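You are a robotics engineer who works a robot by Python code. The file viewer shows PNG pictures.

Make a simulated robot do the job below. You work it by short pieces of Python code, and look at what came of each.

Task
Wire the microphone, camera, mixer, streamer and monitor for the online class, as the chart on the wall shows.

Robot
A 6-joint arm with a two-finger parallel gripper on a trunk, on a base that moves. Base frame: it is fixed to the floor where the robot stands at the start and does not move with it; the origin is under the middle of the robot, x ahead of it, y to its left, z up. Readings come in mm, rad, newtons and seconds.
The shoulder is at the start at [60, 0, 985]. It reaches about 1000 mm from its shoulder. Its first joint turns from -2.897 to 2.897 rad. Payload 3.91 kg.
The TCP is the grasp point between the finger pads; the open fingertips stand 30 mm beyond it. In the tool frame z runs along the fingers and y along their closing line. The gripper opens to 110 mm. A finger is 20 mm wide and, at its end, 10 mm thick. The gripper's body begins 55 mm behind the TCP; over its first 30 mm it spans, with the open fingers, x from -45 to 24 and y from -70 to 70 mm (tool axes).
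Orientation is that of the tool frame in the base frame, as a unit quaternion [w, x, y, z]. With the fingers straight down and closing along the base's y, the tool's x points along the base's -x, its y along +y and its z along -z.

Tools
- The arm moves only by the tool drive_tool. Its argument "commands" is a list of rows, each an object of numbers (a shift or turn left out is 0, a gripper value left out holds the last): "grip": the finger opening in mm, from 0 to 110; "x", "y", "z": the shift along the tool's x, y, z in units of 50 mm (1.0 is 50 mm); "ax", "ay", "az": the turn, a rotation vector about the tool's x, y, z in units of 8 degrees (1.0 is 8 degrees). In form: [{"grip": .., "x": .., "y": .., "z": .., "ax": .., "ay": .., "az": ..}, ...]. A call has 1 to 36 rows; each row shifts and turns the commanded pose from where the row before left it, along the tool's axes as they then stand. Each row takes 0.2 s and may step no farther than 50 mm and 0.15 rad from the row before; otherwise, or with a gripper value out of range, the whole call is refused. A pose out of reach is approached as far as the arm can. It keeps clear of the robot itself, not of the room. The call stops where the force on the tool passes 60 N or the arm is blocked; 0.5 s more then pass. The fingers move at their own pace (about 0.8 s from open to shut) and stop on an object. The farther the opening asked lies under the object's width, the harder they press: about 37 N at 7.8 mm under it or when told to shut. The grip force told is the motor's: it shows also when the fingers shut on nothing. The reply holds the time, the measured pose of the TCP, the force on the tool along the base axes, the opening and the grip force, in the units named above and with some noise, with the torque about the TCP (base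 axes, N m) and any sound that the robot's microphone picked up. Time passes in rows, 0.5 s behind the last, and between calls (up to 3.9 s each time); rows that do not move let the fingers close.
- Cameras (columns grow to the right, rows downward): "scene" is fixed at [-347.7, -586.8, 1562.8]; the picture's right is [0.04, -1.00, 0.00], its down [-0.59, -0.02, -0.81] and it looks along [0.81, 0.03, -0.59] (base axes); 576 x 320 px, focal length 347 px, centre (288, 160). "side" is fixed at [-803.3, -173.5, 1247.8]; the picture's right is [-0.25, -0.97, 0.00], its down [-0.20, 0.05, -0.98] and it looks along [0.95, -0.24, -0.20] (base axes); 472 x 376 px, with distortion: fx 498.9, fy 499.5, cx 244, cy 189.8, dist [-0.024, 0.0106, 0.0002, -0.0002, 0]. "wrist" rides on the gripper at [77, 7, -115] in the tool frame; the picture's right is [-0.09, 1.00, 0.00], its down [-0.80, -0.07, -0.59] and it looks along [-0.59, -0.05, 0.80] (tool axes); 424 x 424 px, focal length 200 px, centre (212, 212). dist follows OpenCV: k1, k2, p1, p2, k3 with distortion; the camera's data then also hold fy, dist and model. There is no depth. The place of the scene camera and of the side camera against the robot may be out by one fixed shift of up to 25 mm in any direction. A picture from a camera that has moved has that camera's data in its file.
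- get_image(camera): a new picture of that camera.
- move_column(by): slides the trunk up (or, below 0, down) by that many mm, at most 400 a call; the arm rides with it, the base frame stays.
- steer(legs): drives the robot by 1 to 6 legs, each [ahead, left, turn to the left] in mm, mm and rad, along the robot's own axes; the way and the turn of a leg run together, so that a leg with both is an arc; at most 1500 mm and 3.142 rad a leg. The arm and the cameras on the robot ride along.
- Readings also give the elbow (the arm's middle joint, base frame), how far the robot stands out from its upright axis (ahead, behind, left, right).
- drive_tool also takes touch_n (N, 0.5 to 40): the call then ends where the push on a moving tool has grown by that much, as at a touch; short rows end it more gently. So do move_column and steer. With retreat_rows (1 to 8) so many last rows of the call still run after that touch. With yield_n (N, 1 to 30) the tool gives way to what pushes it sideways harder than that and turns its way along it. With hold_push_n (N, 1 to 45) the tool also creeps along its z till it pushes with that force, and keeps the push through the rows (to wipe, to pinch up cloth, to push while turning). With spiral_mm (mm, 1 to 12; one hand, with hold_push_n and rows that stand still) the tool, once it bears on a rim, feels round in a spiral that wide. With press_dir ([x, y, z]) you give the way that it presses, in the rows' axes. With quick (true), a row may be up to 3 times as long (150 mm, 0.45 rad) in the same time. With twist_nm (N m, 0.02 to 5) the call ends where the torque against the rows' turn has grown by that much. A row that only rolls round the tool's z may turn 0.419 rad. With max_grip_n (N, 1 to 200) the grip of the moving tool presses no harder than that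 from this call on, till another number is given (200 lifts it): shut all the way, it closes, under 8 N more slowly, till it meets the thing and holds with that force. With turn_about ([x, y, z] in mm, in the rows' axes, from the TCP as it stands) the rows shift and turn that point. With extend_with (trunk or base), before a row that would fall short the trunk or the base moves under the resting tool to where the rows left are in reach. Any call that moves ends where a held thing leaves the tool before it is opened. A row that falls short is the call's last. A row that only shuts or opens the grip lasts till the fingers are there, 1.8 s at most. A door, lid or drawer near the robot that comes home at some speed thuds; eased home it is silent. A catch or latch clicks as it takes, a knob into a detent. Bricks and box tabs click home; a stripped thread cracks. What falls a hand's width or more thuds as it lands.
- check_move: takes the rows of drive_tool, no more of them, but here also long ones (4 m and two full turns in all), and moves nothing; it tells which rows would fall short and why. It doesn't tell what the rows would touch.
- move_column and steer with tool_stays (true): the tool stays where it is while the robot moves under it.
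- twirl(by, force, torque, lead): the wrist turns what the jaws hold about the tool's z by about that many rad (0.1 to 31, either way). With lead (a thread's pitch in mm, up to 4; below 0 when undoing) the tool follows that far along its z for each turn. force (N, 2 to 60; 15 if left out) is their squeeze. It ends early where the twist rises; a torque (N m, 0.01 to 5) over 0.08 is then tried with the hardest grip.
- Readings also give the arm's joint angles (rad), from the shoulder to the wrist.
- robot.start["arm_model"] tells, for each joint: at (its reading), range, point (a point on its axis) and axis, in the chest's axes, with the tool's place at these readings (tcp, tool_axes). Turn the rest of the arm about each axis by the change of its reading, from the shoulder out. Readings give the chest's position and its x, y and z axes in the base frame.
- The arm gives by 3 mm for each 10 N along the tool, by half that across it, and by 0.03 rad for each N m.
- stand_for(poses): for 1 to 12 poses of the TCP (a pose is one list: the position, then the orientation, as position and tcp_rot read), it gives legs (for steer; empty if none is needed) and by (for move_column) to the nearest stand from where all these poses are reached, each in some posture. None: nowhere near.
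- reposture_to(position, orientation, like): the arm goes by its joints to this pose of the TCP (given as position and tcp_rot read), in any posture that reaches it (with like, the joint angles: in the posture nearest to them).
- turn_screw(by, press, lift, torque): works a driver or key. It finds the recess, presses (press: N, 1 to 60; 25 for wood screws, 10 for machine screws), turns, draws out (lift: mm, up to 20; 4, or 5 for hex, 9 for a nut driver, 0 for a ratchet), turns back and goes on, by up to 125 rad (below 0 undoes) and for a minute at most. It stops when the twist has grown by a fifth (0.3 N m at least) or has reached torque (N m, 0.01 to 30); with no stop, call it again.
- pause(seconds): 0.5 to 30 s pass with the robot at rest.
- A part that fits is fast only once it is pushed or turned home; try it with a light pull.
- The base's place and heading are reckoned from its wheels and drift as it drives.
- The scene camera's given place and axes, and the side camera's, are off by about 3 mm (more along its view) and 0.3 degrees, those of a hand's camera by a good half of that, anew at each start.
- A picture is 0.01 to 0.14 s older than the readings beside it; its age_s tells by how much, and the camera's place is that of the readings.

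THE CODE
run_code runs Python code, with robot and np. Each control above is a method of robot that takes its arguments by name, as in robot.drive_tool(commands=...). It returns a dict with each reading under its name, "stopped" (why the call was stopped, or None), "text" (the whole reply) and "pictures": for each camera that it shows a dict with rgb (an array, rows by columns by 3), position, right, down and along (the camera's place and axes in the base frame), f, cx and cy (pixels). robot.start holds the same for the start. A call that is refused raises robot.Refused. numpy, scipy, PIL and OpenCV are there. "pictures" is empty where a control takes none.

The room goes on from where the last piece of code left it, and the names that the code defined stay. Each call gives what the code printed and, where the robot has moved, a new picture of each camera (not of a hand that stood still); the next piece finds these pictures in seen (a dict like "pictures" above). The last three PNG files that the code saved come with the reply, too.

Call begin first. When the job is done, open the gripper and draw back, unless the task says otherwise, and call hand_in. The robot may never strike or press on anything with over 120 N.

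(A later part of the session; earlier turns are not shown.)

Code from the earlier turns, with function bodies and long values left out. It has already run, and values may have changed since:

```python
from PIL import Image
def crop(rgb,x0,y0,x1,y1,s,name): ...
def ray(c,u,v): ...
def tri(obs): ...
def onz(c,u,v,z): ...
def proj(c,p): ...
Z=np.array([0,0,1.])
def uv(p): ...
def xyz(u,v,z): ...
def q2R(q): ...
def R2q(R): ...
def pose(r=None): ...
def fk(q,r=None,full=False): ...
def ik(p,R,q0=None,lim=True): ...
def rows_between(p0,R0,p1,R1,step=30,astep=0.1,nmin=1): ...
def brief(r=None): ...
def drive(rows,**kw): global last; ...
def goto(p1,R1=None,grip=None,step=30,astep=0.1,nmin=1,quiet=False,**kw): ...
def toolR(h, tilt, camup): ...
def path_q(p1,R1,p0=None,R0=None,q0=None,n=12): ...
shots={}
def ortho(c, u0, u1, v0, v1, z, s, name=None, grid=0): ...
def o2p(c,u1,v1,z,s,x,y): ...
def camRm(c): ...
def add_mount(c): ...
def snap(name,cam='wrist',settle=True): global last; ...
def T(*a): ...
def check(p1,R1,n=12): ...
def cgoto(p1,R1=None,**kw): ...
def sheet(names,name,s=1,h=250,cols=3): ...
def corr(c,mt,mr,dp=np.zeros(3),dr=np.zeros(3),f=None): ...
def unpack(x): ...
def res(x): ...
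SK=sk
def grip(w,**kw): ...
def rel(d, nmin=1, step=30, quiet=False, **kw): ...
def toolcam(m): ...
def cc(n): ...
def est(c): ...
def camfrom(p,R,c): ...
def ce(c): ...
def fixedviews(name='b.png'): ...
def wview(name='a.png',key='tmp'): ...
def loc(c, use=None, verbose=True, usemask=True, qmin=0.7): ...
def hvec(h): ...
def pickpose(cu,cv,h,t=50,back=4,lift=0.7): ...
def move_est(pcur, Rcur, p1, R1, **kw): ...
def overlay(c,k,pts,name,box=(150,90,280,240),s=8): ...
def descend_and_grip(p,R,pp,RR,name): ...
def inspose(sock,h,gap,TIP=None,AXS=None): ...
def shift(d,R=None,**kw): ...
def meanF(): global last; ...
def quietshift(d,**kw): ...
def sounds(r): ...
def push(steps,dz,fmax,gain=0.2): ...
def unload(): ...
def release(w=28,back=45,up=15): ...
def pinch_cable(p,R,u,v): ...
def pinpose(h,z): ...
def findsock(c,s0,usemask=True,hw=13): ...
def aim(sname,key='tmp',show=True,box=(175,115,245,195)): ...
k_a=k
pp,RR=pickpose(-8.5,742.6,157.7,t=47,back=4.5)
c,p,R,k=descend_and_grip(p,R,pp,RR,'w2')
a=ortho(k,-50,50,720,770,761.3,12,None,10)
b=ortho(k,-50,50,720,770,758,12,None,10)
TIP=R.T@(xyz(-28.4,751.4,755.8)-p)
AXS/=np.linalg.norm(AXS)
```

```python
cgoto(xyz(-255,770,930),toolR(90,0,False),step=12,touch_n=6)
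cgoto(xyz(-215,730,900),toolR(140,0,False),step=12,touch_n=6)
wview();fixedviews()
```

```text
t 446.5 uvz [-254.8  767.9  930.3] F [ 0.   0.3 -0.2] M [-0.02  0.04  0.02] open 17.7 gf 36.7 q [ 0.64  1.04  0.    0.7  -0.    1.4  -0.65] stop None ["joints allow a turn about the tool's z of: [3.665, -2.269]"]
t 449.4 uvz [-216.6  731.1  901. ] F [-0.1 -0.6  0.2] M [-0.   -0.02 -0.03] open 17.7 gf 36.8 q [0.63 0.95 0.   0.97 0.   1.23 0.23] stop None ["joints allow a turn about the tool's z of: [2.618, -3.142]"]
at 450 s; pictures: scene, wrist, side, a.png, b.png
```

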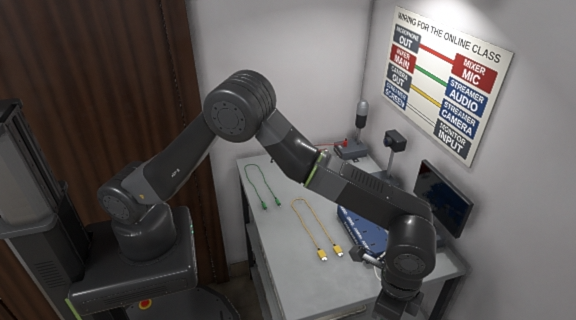

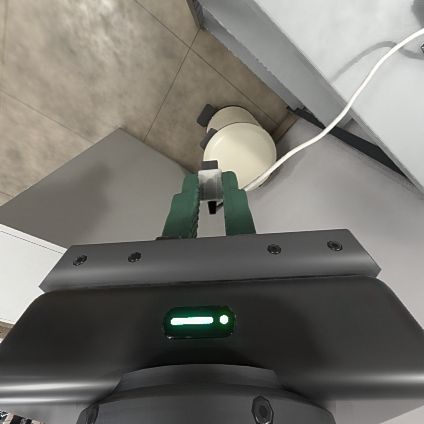

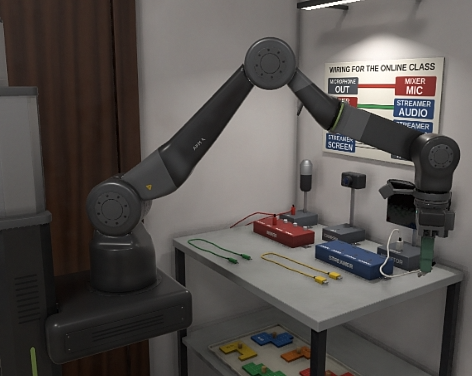

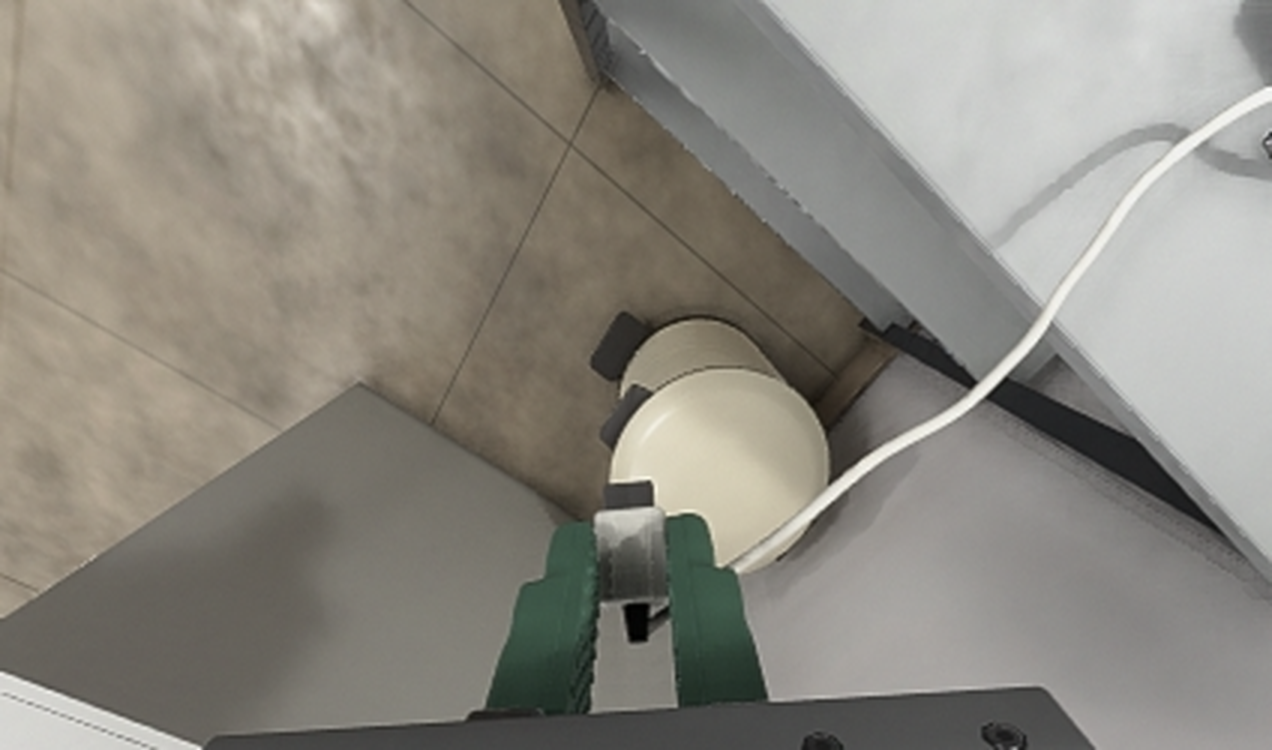

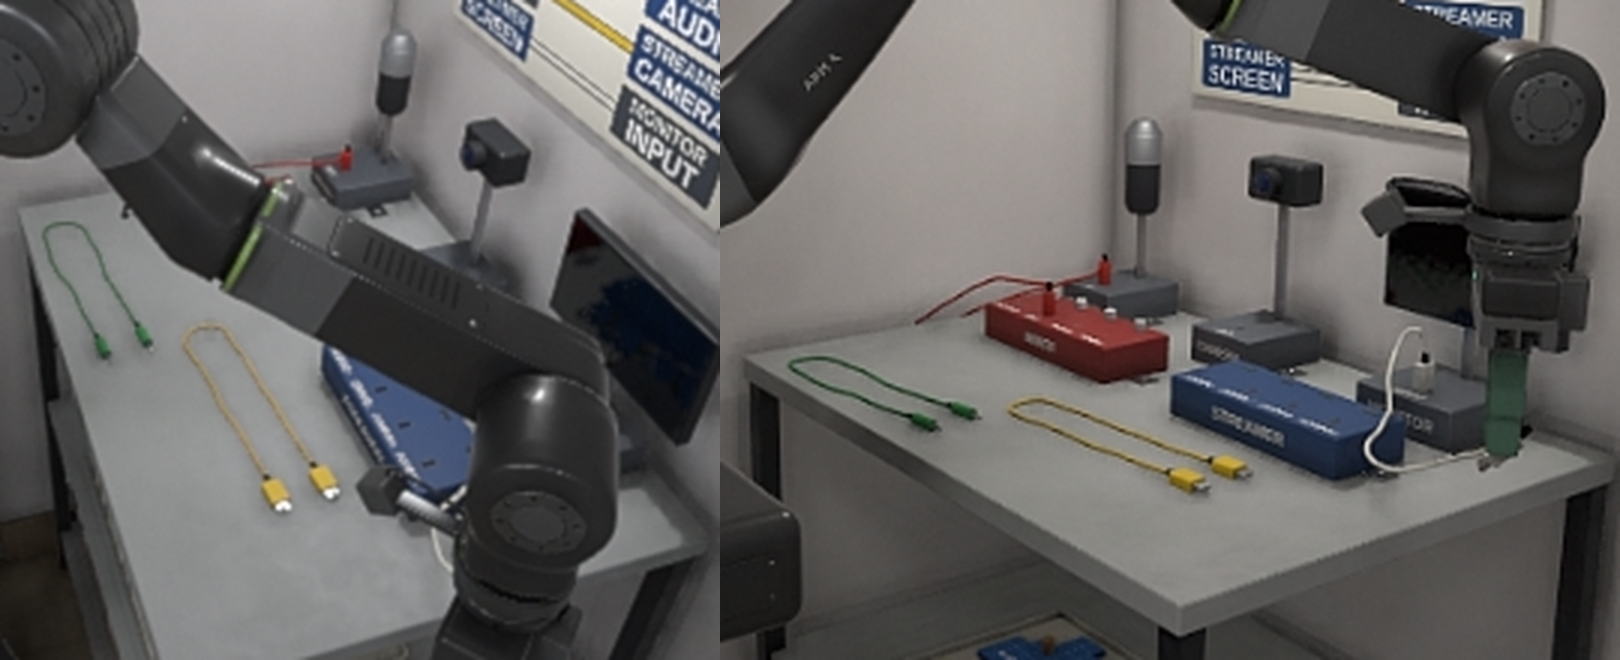

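```python
cgoto(xyz(-90,720,920),toolR(180,10,False),step=12,quiet=True)
pi_,Ri=inspose(SK['SCREEN'],180,30);print(uv(pi_),check(pi_+xyz(10,-60,40),Ri))
cgoto(pi_+xyz(10,-70,40),Ri,step=12,quiet=True)
cgoto(pi_,Ri,step=10)
wview();d,p,R=aim('SCREEN',box=(175,105,245,185));fixedviews()
```

```text
[ 55.477 848.468 861.332] (np.True_, 0.09, array([-0.06,  0.83,  0.  ,  1.55, -0.91,  1.04,  2.22]), 'maxu', np.float64(234.0), 'maxv', np.float64(788.0), 'minz', np.float64(1000.0))
t 458.6 uvz [ 55.2 850.5 858.7] F [ 0.   0.  -0.6] M [-0.   -0.03 -0.02] open 17.7 gf 37.3 q [-0.04  1.    0.    1.34 -0.9   1.05  2.17] stop None ["joints allow a turn about the tool's z of: [0.698, -5.061]"]
loc ['CAMERA', 'L0', 'L1'] shift [-0.37 -0.64  0.25] res 0.23 tcp [ 54.92 847.95 859.47]
sock seen [-0.08 -0.08  0.  ] q 0.7 tip [ 33.01 847.82 818.36] d [  0.4    0.55 -28.06] axis [ 0.004 -0.001 -1.   ] yaxis [ 0.     1.    -0.001]
at 460 s; pictures: scene, wrist, side, a.png, c.png, b.png
```

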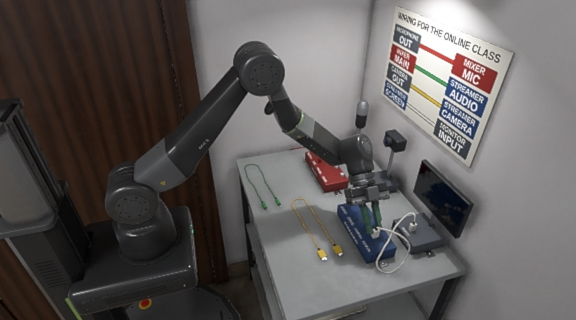

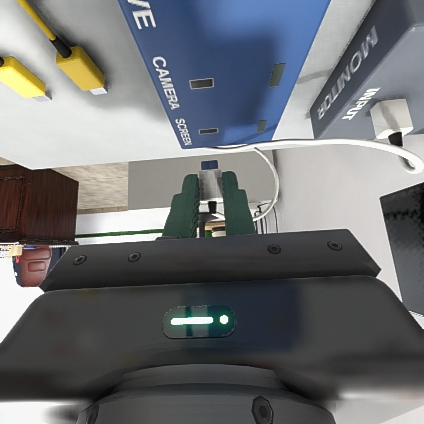

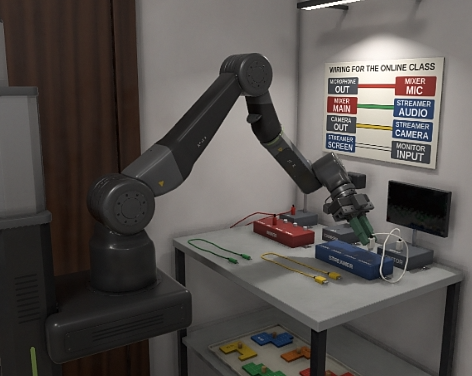

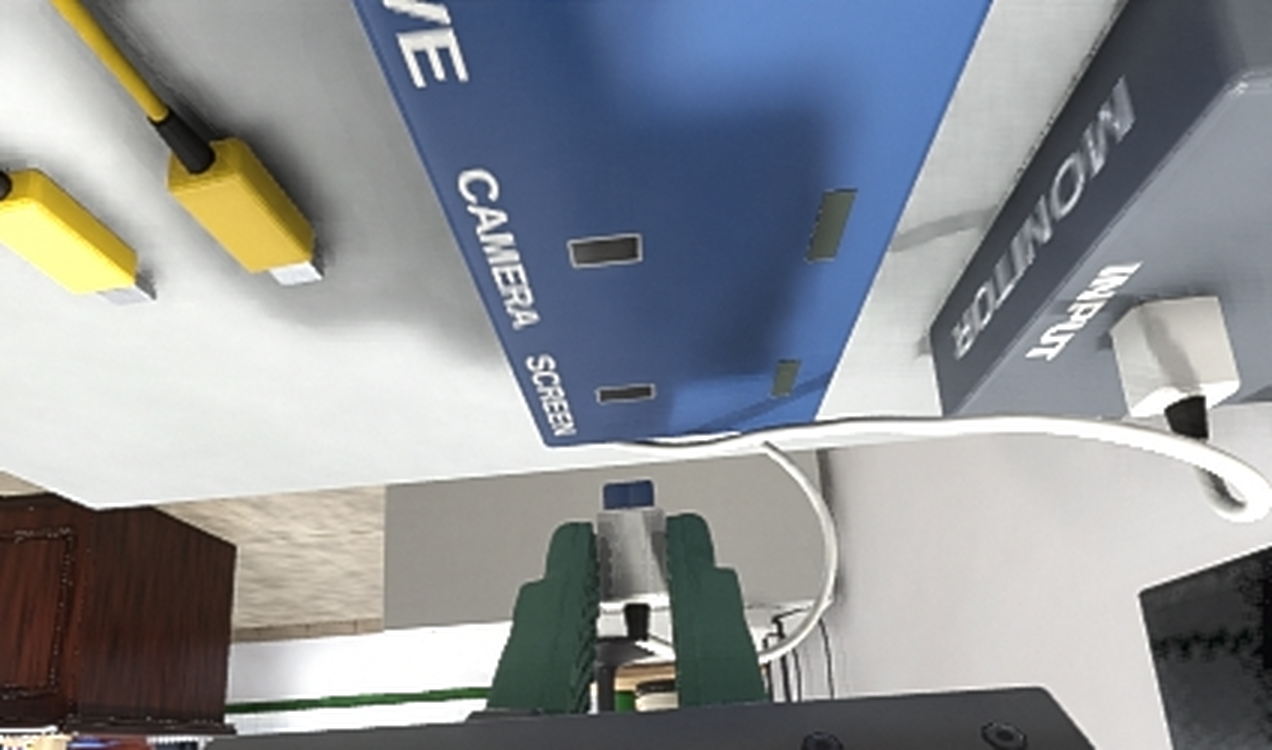

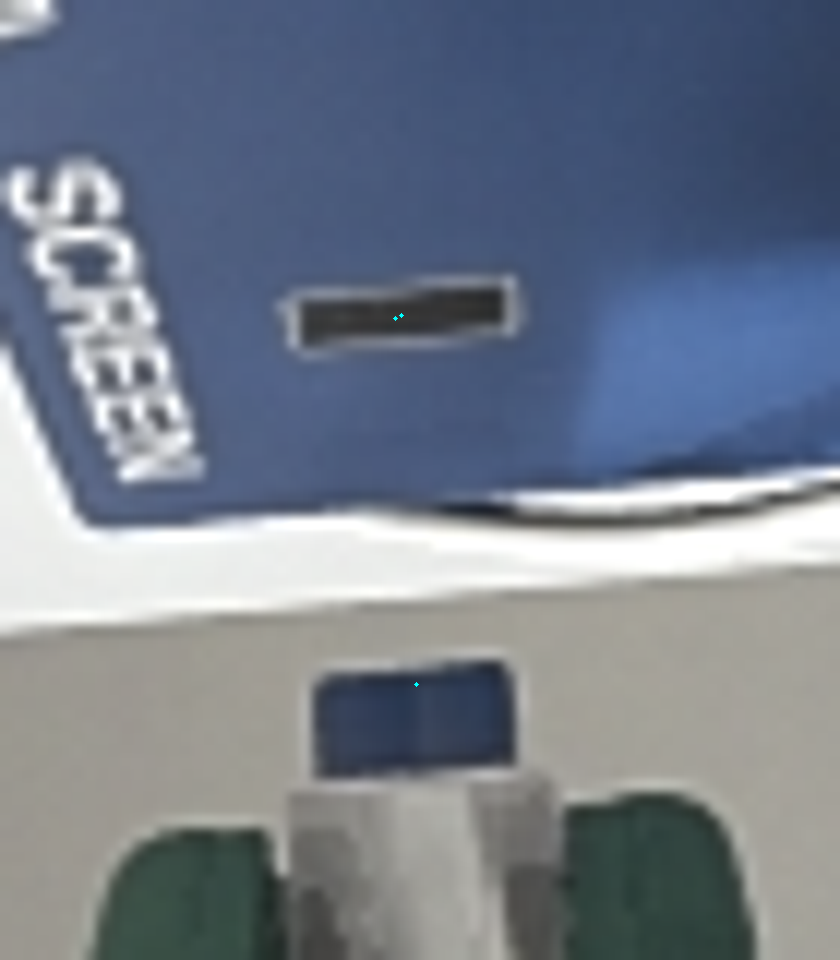

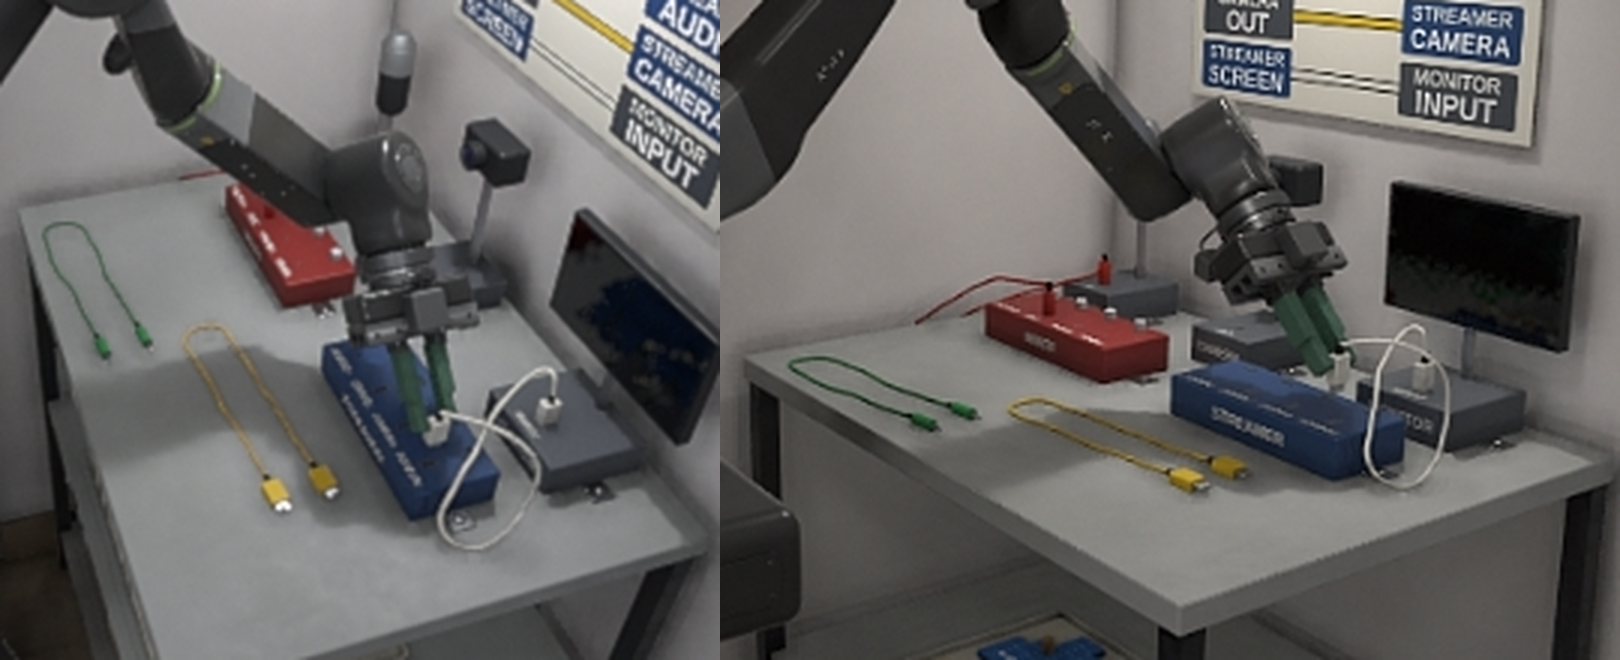

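```python
def approach(sname,d,R,box=(175,115,245,195),depth=4):
    shift([d[0],d[1],d[2]+10],R,step=5)
    d,p,R=aim(sname,box=box)
    shift([d[0],d[1],d[2]+4],R,step=3)
    d,p,R=aim(sname,box=box)
    if np.abs(d[:2]).max()>0.35: shift([np.clip(d[0],-.8,.8),np.clip(d[1],-.8,.8),0],R)
    shift([0,0,d[2]-depth],R,nmin=10,touch_n=6)
    print(meanF());return aim(sname,box=box)
d,p,R=approach('SCREEN',d,R)
```

```text
t 460.6 uvz [ 56.8 849.6 842.1] F [-0.2 -1.   0.1] M [ 0.01  0.03 -0.02] open 17.7 gf 36.6 q [-0.04  1.02  0.    1.35 -0.92  1.03  2.2 ] stop None ["joints allow a turn about the tool's z of: [0.698, -5.061]"]
loc ['CAMERA', 'L0', 'L1'] shift [-0.69 -1.1   0.1 ] res 0.13 tcp [ 55.59 848.4  842.12]
sock seen [-0.17 -0.08  0.  ] q 0.64 tip [ 33.66 848.27 801.01] d [ -0.25   0.1  -10.71] axis [ 0.003 -0.001 -1.   ] yaxis [ 0.     1.    -0.001]
t 462.4 uvz [ 56.7 850.1 835.1] F [-0.8 -0.   0.2] M [0.04 0.01 0.  ] open 17.7 gf 37.3 q [-0.04  1.03  0.    1.35 -0.92  1.02  2.21] stop None ["joints allow a turn about the tool's z of: [0.698, -5.061]"]
loc ['CAMERA', 'DRIVE', 'L0', 'L1'] shift [-0.68 -1.12 -0.28] res 0.18 tcp [ 54.89 847.69 834.94]
sock seen [-0.25 -0.08  0.  ] q 0.57 tip [ 32.95 847.61 793.84] d [ 0.46  0.75 -3.54] axis [ 0.003 -0.    -1.   ] yaxis [ 0.001  1.    -0.   ]
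t 463.6 uvz [ 57.3 850.2 835.4] F [-0.4  0.6 -0.1] M [-0.02  0.04  0.01] open 17.7 gf 36.6 q [-0.04  1.03  0.    1.35 -0.92  1.02  2.21] stop None ["joints allow a turn about the tool's z of: [0.698, -5.061]"]
t 465.7 uvz [ 58.3 850.3 829.3] F [-0.4 -1.6  3.9] M [ 0.03 -0.1  -0.02] open 17.7 gf 37.5 q [-0.04  1.05  0.    1.34 -0.92  1.02  2.22] stop None ["joints allow a turn about the tool's z of: [0.698, -5.236]"]
[-0.024 -1.243  3.7  ]
loc ['DRIVE', 'L0', 'L1'] shift [-1.3  -0.25  0.09] res 0.24 tcp [ 55.58 848.74 829.29]
sock seen [-0.33  0.08  0.  ] q 0.64 tip [ 33.55 848.59 788.24] d [-0.14 -0.22  2.07] axis [ 0.001 -0.002 -1.   ] yaxis [ 0.001  1.    -0.002]
at 467 s; pictures: scene, wrist, side, c.png
```

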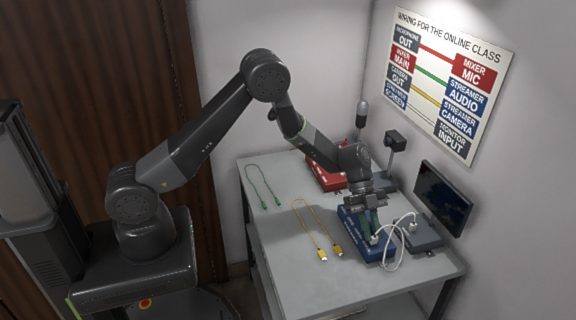

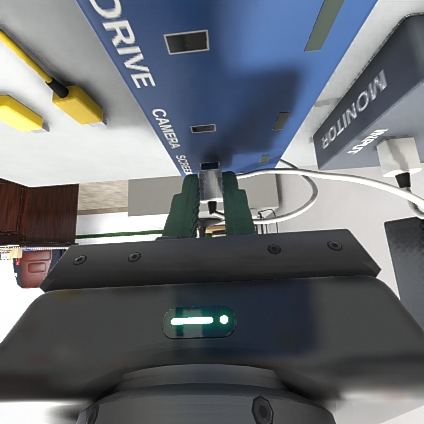

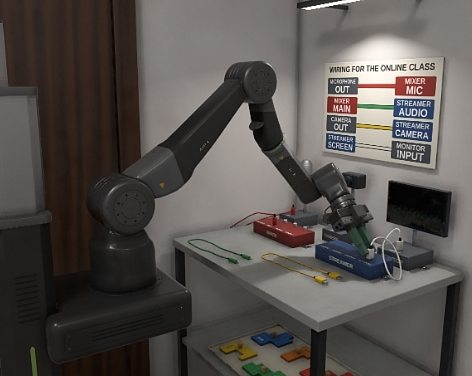

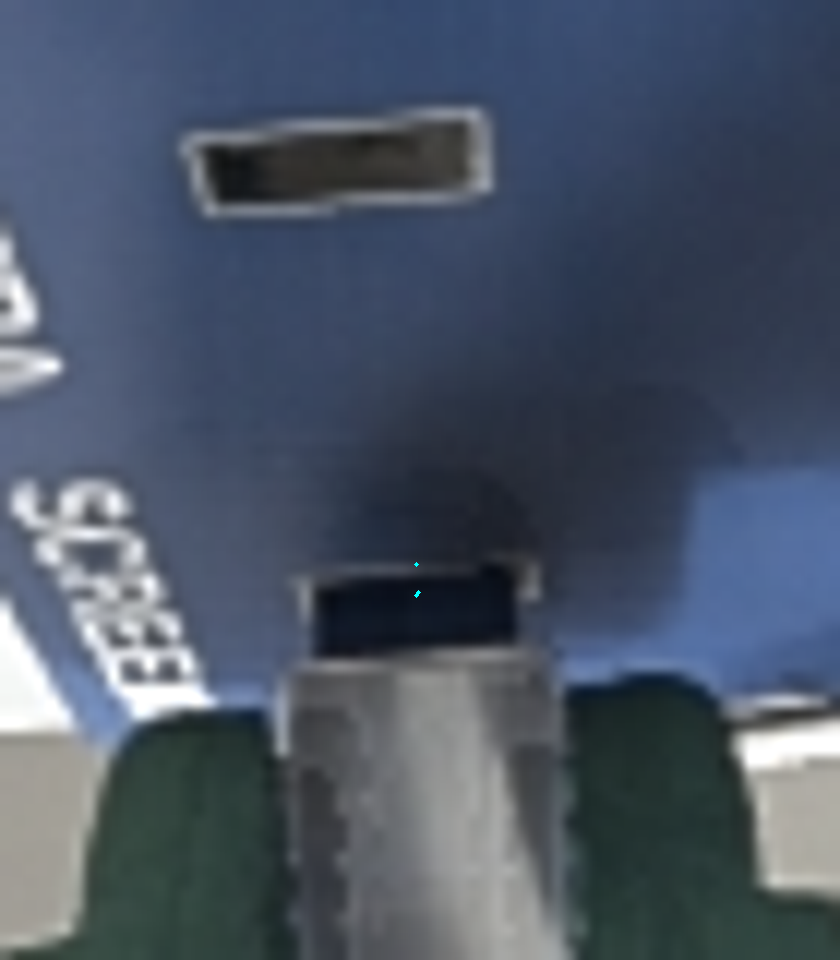

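```python
push(9,2,15)
d,p,R=aim('SCREEN')
```

```text
0 tip [ 35.2 850.1 786.7] F [-0.4 -2.3  6.6] M [ 0.15 -0.16 -0.05] [] None
1 tip [ 35.5 849.7 786. ] F [ 0.6 -1.1 10. ] M [ 0.05 -0.2  -0.01] [] None
2 tip [ 35.7 850.2 784.1] F [-0.   1.1  7. ] M [-0.04 -0.17  0.02] ['heard: snap'] None
3 tip [ 35.5 849.5 782.7] F [ 1.2 -0.6  9. ] M [-0.04 -0.15 -0.02] [] None
4 tip [ 35.4 849.6 782.6] F [ 0.2 -1.  14. ] M [ 0.06 -0.29 -0.06] [] None
5 tip [ 35.3 849.5 782.7] F [-0.2 -0.8 18.3] M [ 0.04 -0.39 -0.01] [] None
loc ['CAMERA', 'DRIVE', 'L0', 'L1', 'L2'] shift [-0.98 -0.22 -0.38] res 0.17 tcp [ 56.38 848.61 822.62]
sock seen [-2.67  1.17  0.  ] q 0.39 tip [ 33.7  848.64 781.92] d [-0.29 -0.27  8.38] axis [-0.015  0.003 -1.   ] yaxis [0.001 1.    0.003]
at 479 s; pictures: scene, wrist, side, c.png
```

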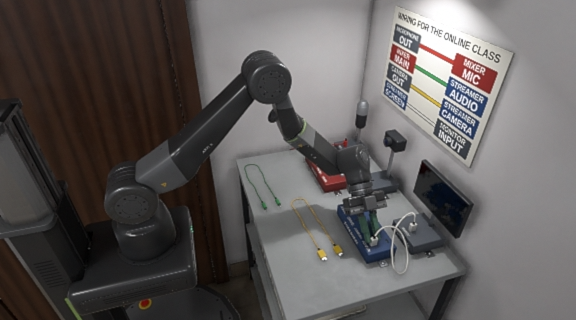

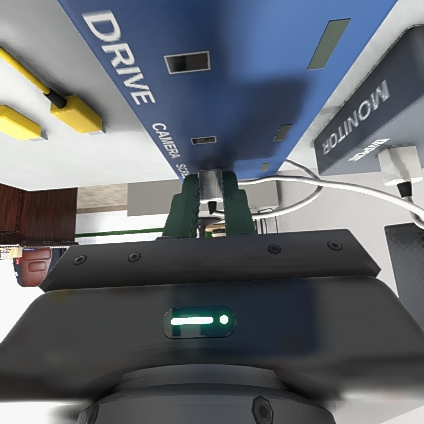

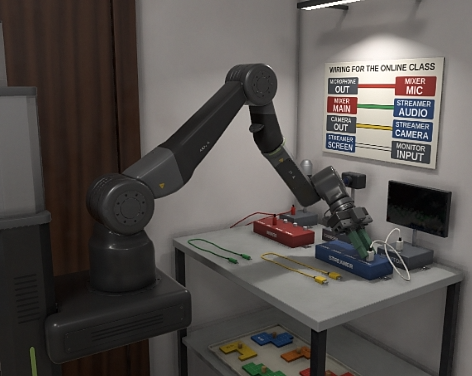

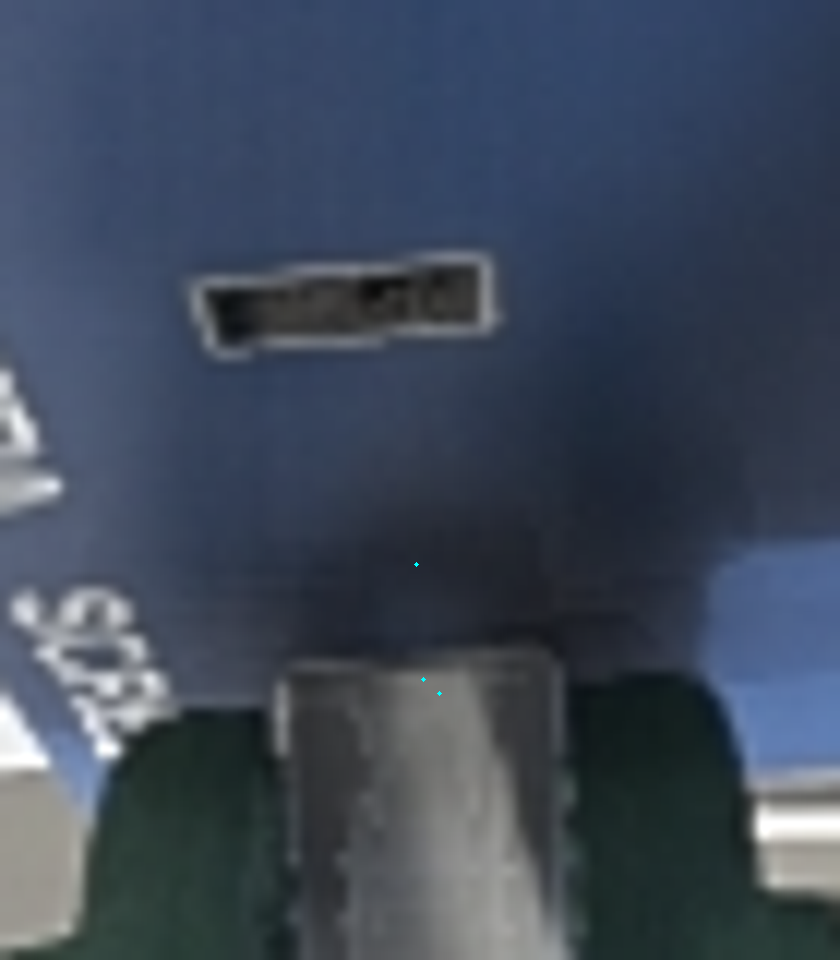

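```python
release(w=32,back=55,up=10)
c=wview('c.png','w2done')
cgoto(xyz(130,770,900),toolR(120,0,False),step=20,quiet=True)
cgoto(xyz(110,755,880),toolR(177,5,True),step=20,quiet=True,grip=32)
pp,RR=pickpose(70.5,757.5,177.5,t=47,back=4.5);print(check(pp+25*Z,RR))
cgoto(pp+25*Z,RR,step=15)
c=wview('a.png','y2a');p,R,k=loc(c)
ortho(k,25,125,700,790,761.3,12,'b.png',10);
```

```text
unloaded [ 1.5  2.1 -0.9]
t 490.7 uvz [ 95.3 850.4 873.7] F [ 0.1 -1.  -0.1] M [-0.   -0.02 -0.05] open 31.5 gf 0.0 q [-0.11  0.97  0.    1.34 -0.86  1.11  2.18] stop None ["joints allow a turn about the tool's z of: [0.698, -5.061]"]
(np.True_, 0.1, array([-0.1 ,  0.99,  0.  ,  1.71, -1.15,  0.93, -0.57]), 'maxu', np.float64(251.0), 'maxv', np.float64(755.0), 'minz', np.float64(896.0))
t 501.0 uvz [ 91.2 756.  803.4] F [-0.1  1.1  0. ] M [ 0.01 -0.01 -0.02] open 31.5 gf 0.1 q [-0.11  0.99  0.    1.71 -1.14  0.93 -0.56] stop None ["joints allow a turn about the tool's z of: [3.491, -2.443]"]
loc ['L0', 'L1'] shift [-1.23 -1.01 -0.3 ] res 0.02 tcp [ 90.   754.6  801.65]
at 502 s; pictures: scene, wrist, side, c.png, a.png, b.png
```

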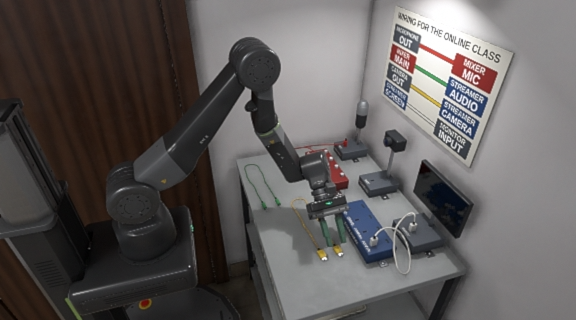

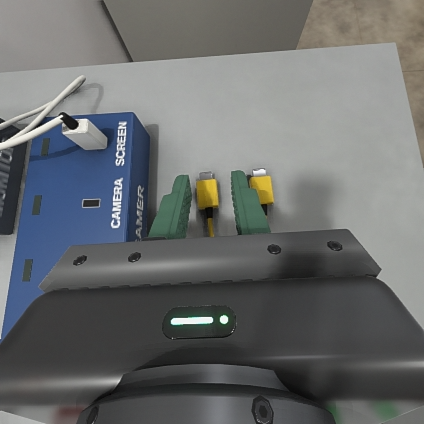

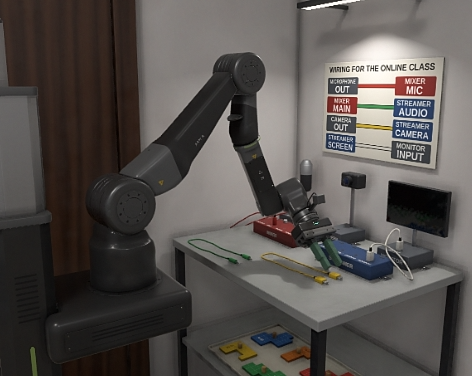

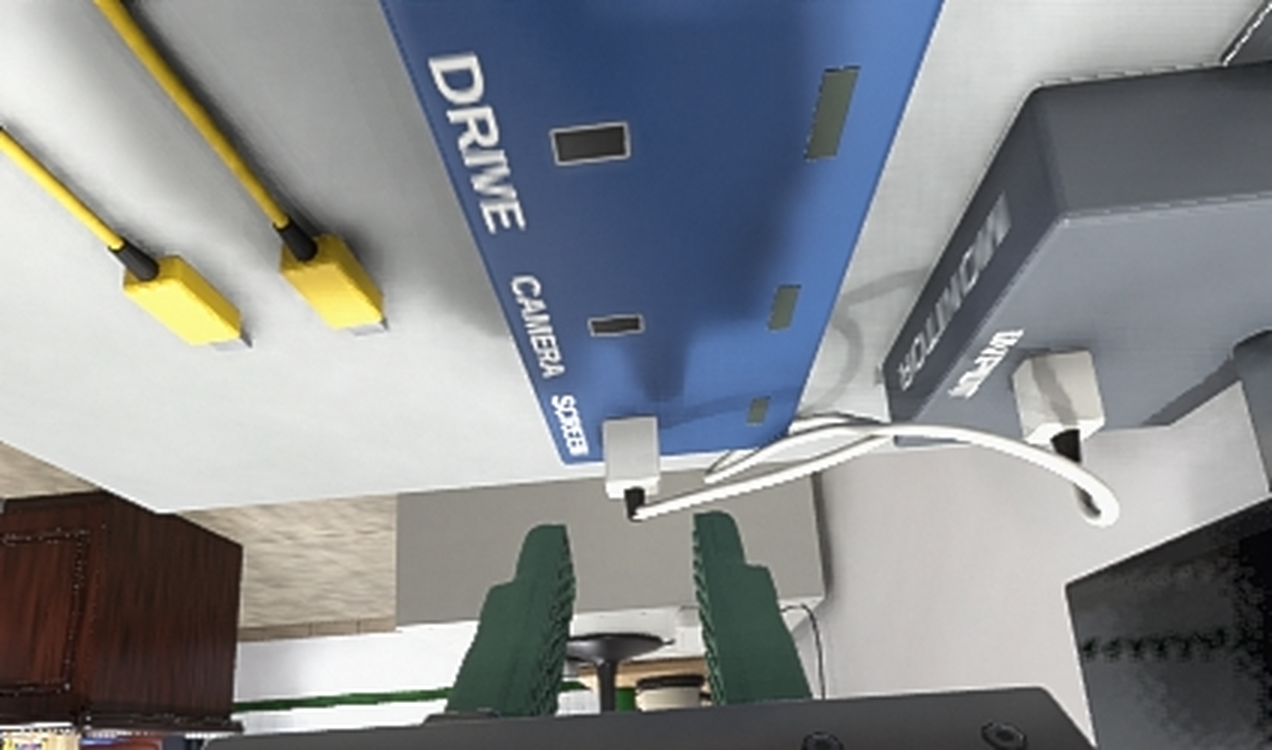

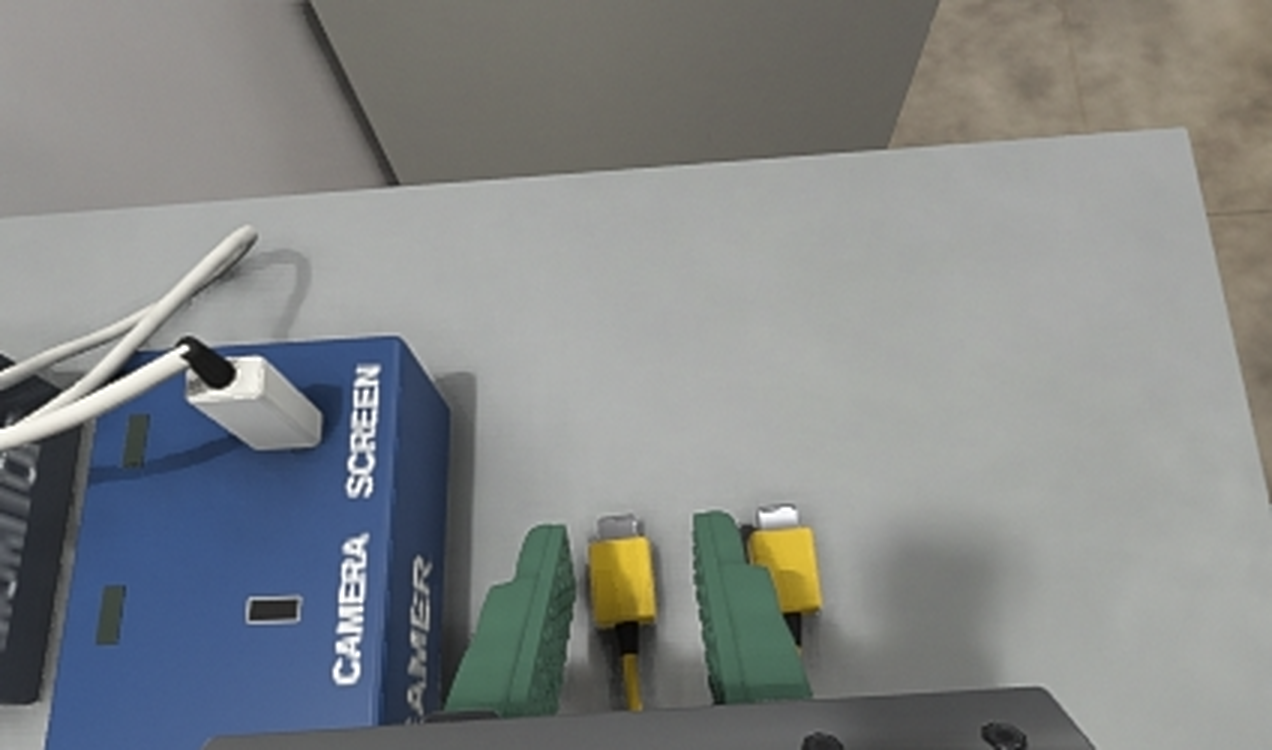

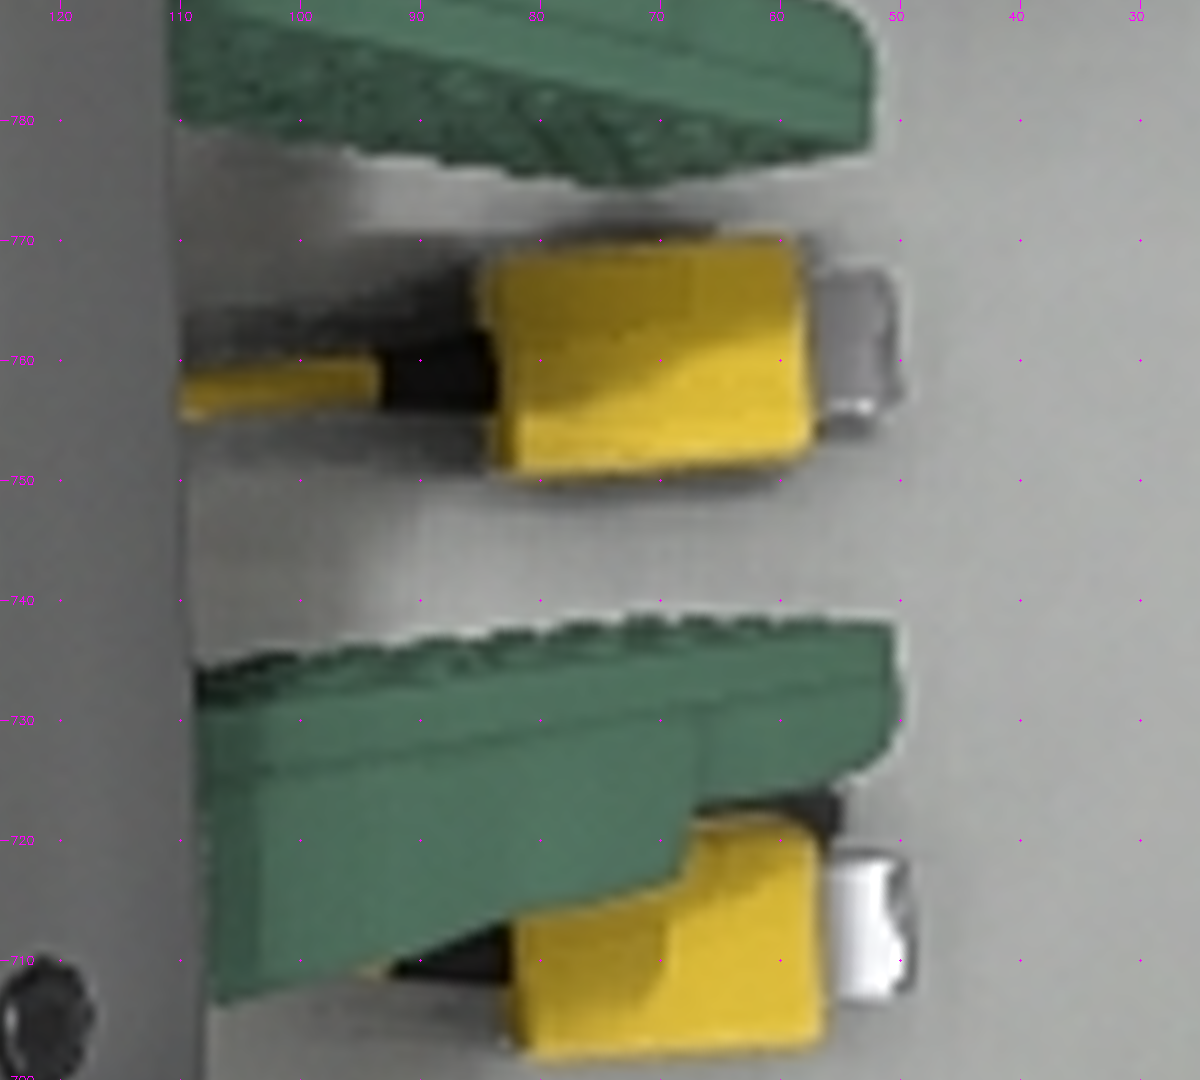

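```python
pp,RR=pickpose(70.2,760.3,176,t=47,back=4.5)
c,p,R,k=descend_and_grip(p,R,pp,RR,'y2')
a=ortho(k,25,125,740,780,761.3,12,None,10);b=ortho(k,25,125,740,780,757,12,None,10)
Image.fromarray(np.vstack([a,b])).save('b.png')
```

```text
t 502.7 uvz [ 90.7 759.2 783.2] F [ 0.1  0.3 -0.3] M [-0.   -0.03  0.  ] open 31.5 gf 0.0 q [-0.1   1.02  0.    1.71 -1.2   0.9  -0.53] stop None ["joints allow a turn about the tool's z of: [3.491, -2.443]"]
t 506.4 uvz [ 92.5 759.1 778.5] F [0.5 0.3 0.1] M [ 0.03 -0.01 -0.01] open 31.5 gf 0.1 q [-0.1   1.03  0.    1.71 -1.2   0.9  -0.52] stop stopped in row 16: the force on the tool changed by as much as was asked; the commanded pose now lies on the row's line, as far along as the tool got ["joints allow a turn about the tool's z of: [3.491, -2.443]", "stopped in row 16: the force on the tool changed by as much as was asked; the commanded pose now lies on the row's line, as far along as the tool got"]
loc ['CAMERA', 'L0', 'L1'] shift [-1.62 -0.53 -0.14] res 0.18 tcp [ 89.99 757.97 778.22]
loc ['CAMERA', 'L0', 'L1'] shift [-1.71 -0.53 -0.13] res 0.18 tcp [ 89.91 757.96 778.22]
t 508.5 uvz [ 89.8 758.5 778.8] F [-0.1  0.1  0.6] M [ 0.03 -0.01  0.01] open 17.8 gf 37.3 q [-0.1   1.03  0.    1.71 -1.2   0.9  -0.52] stop None ['mean force: [0.22, -0.13, 0.56]', "joints allow a turn about the tool's z of: [3.491, -2.443]"]
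loc ['CAMERA', 'L0', 'L1'] shift [-0.54 -0.43 -0.1 ] res 0.05 tcp [ 89.31 757.48 778.69]
at 509 s; pictures: scene, wrist, side, b.png
```

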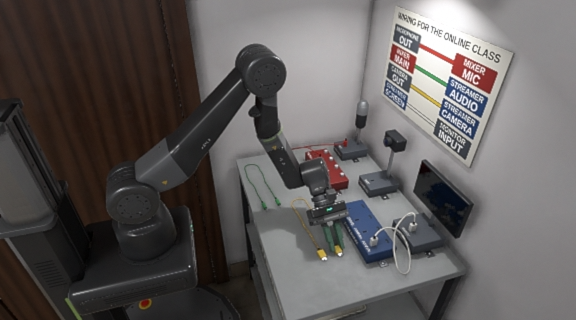

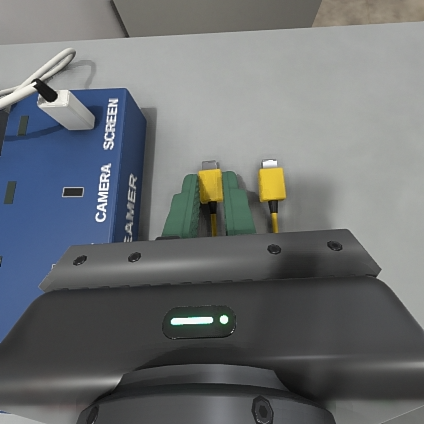

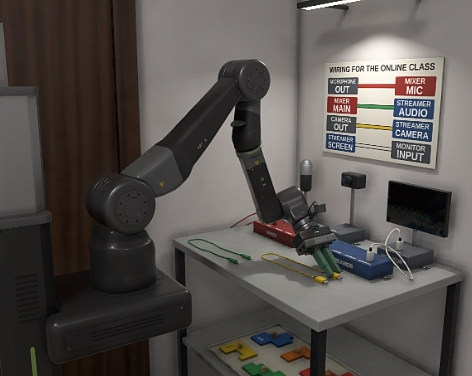

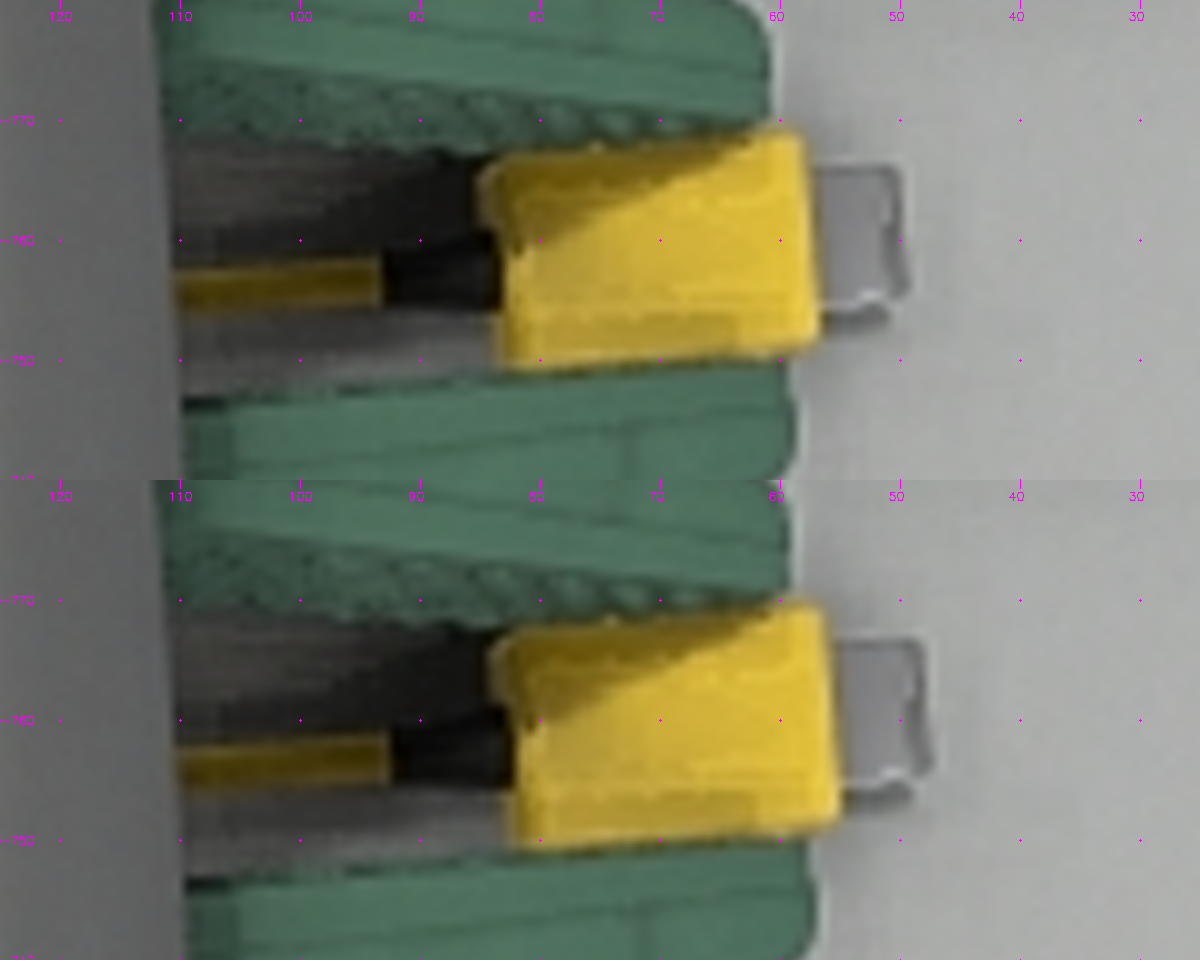

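```python
TIP=R.T@(xyz(47.4,760.9,755.8)-p);AXS=R.T@hvec(176);print(TIP,AXS)
TIP[1]=-0.1;AXS[1]=0;AXS/=np.linalg.norm(AXS)
rel((15,0,70),step=10,quiet=True)
cgoto(xyz(110,800,900),toolR(180,0,True),step=15,quiet=True)
pi_,Ri=inspose(SK['CAMERA'],0,30);print(uv(pi_),check(pi_+xyz(10,-10,25),Ri))
cgoto(pi_+xyz(10,-10,25),Ri,step=12,quiet=True)
cgoto(pi_,Ri,step=10)
wview();d,p,R=aim('CAMERA',box=(175,105,245,185));fixedviews()
```

```text
[12.199 -0.517 46.291] [0.686 0.    0.727]
[ 60.475 848.223 862.348] (np.True_, 0.07, array([ 0.37,  1.03,  0.  ,  0.89,  0.69,  1.56, -2.09]), 'maxu', np.float64(189.0), 'maxv', np.float64(838.0), 'minz', np.float64(986.0))
t 517.1 uvz [ 61.5 848.4 861.4] F [-0.4 -0.8 -0.2] M [ 0.02 -0.04  0.  ] open 17.7 gf 37.0 q [ 0.38  1.09  0.    0.85  0.69  1.55 -2.1 ] stop None ["joints allow a turn about the tool's z of: [5.061, -0.873]"]
loc ['L0', 'L1', 'L2', 'L3'] shift [-1.64 -1.88  0.26] res 0.09 tcp [ 58.79 846.01 861.35]
sock seen [ 0.42 -3.5   0.  ] q 0.47 tip [ 81.84 846.28 819.39] d [  1.53   2.05 -29.09] axis [ 0.004  0.001 -1.   ] yaxis [ 0.005 -1.    -0.001]
at 518 s; pictures: scene, wrist, side, a.png, c.png, b.png
```

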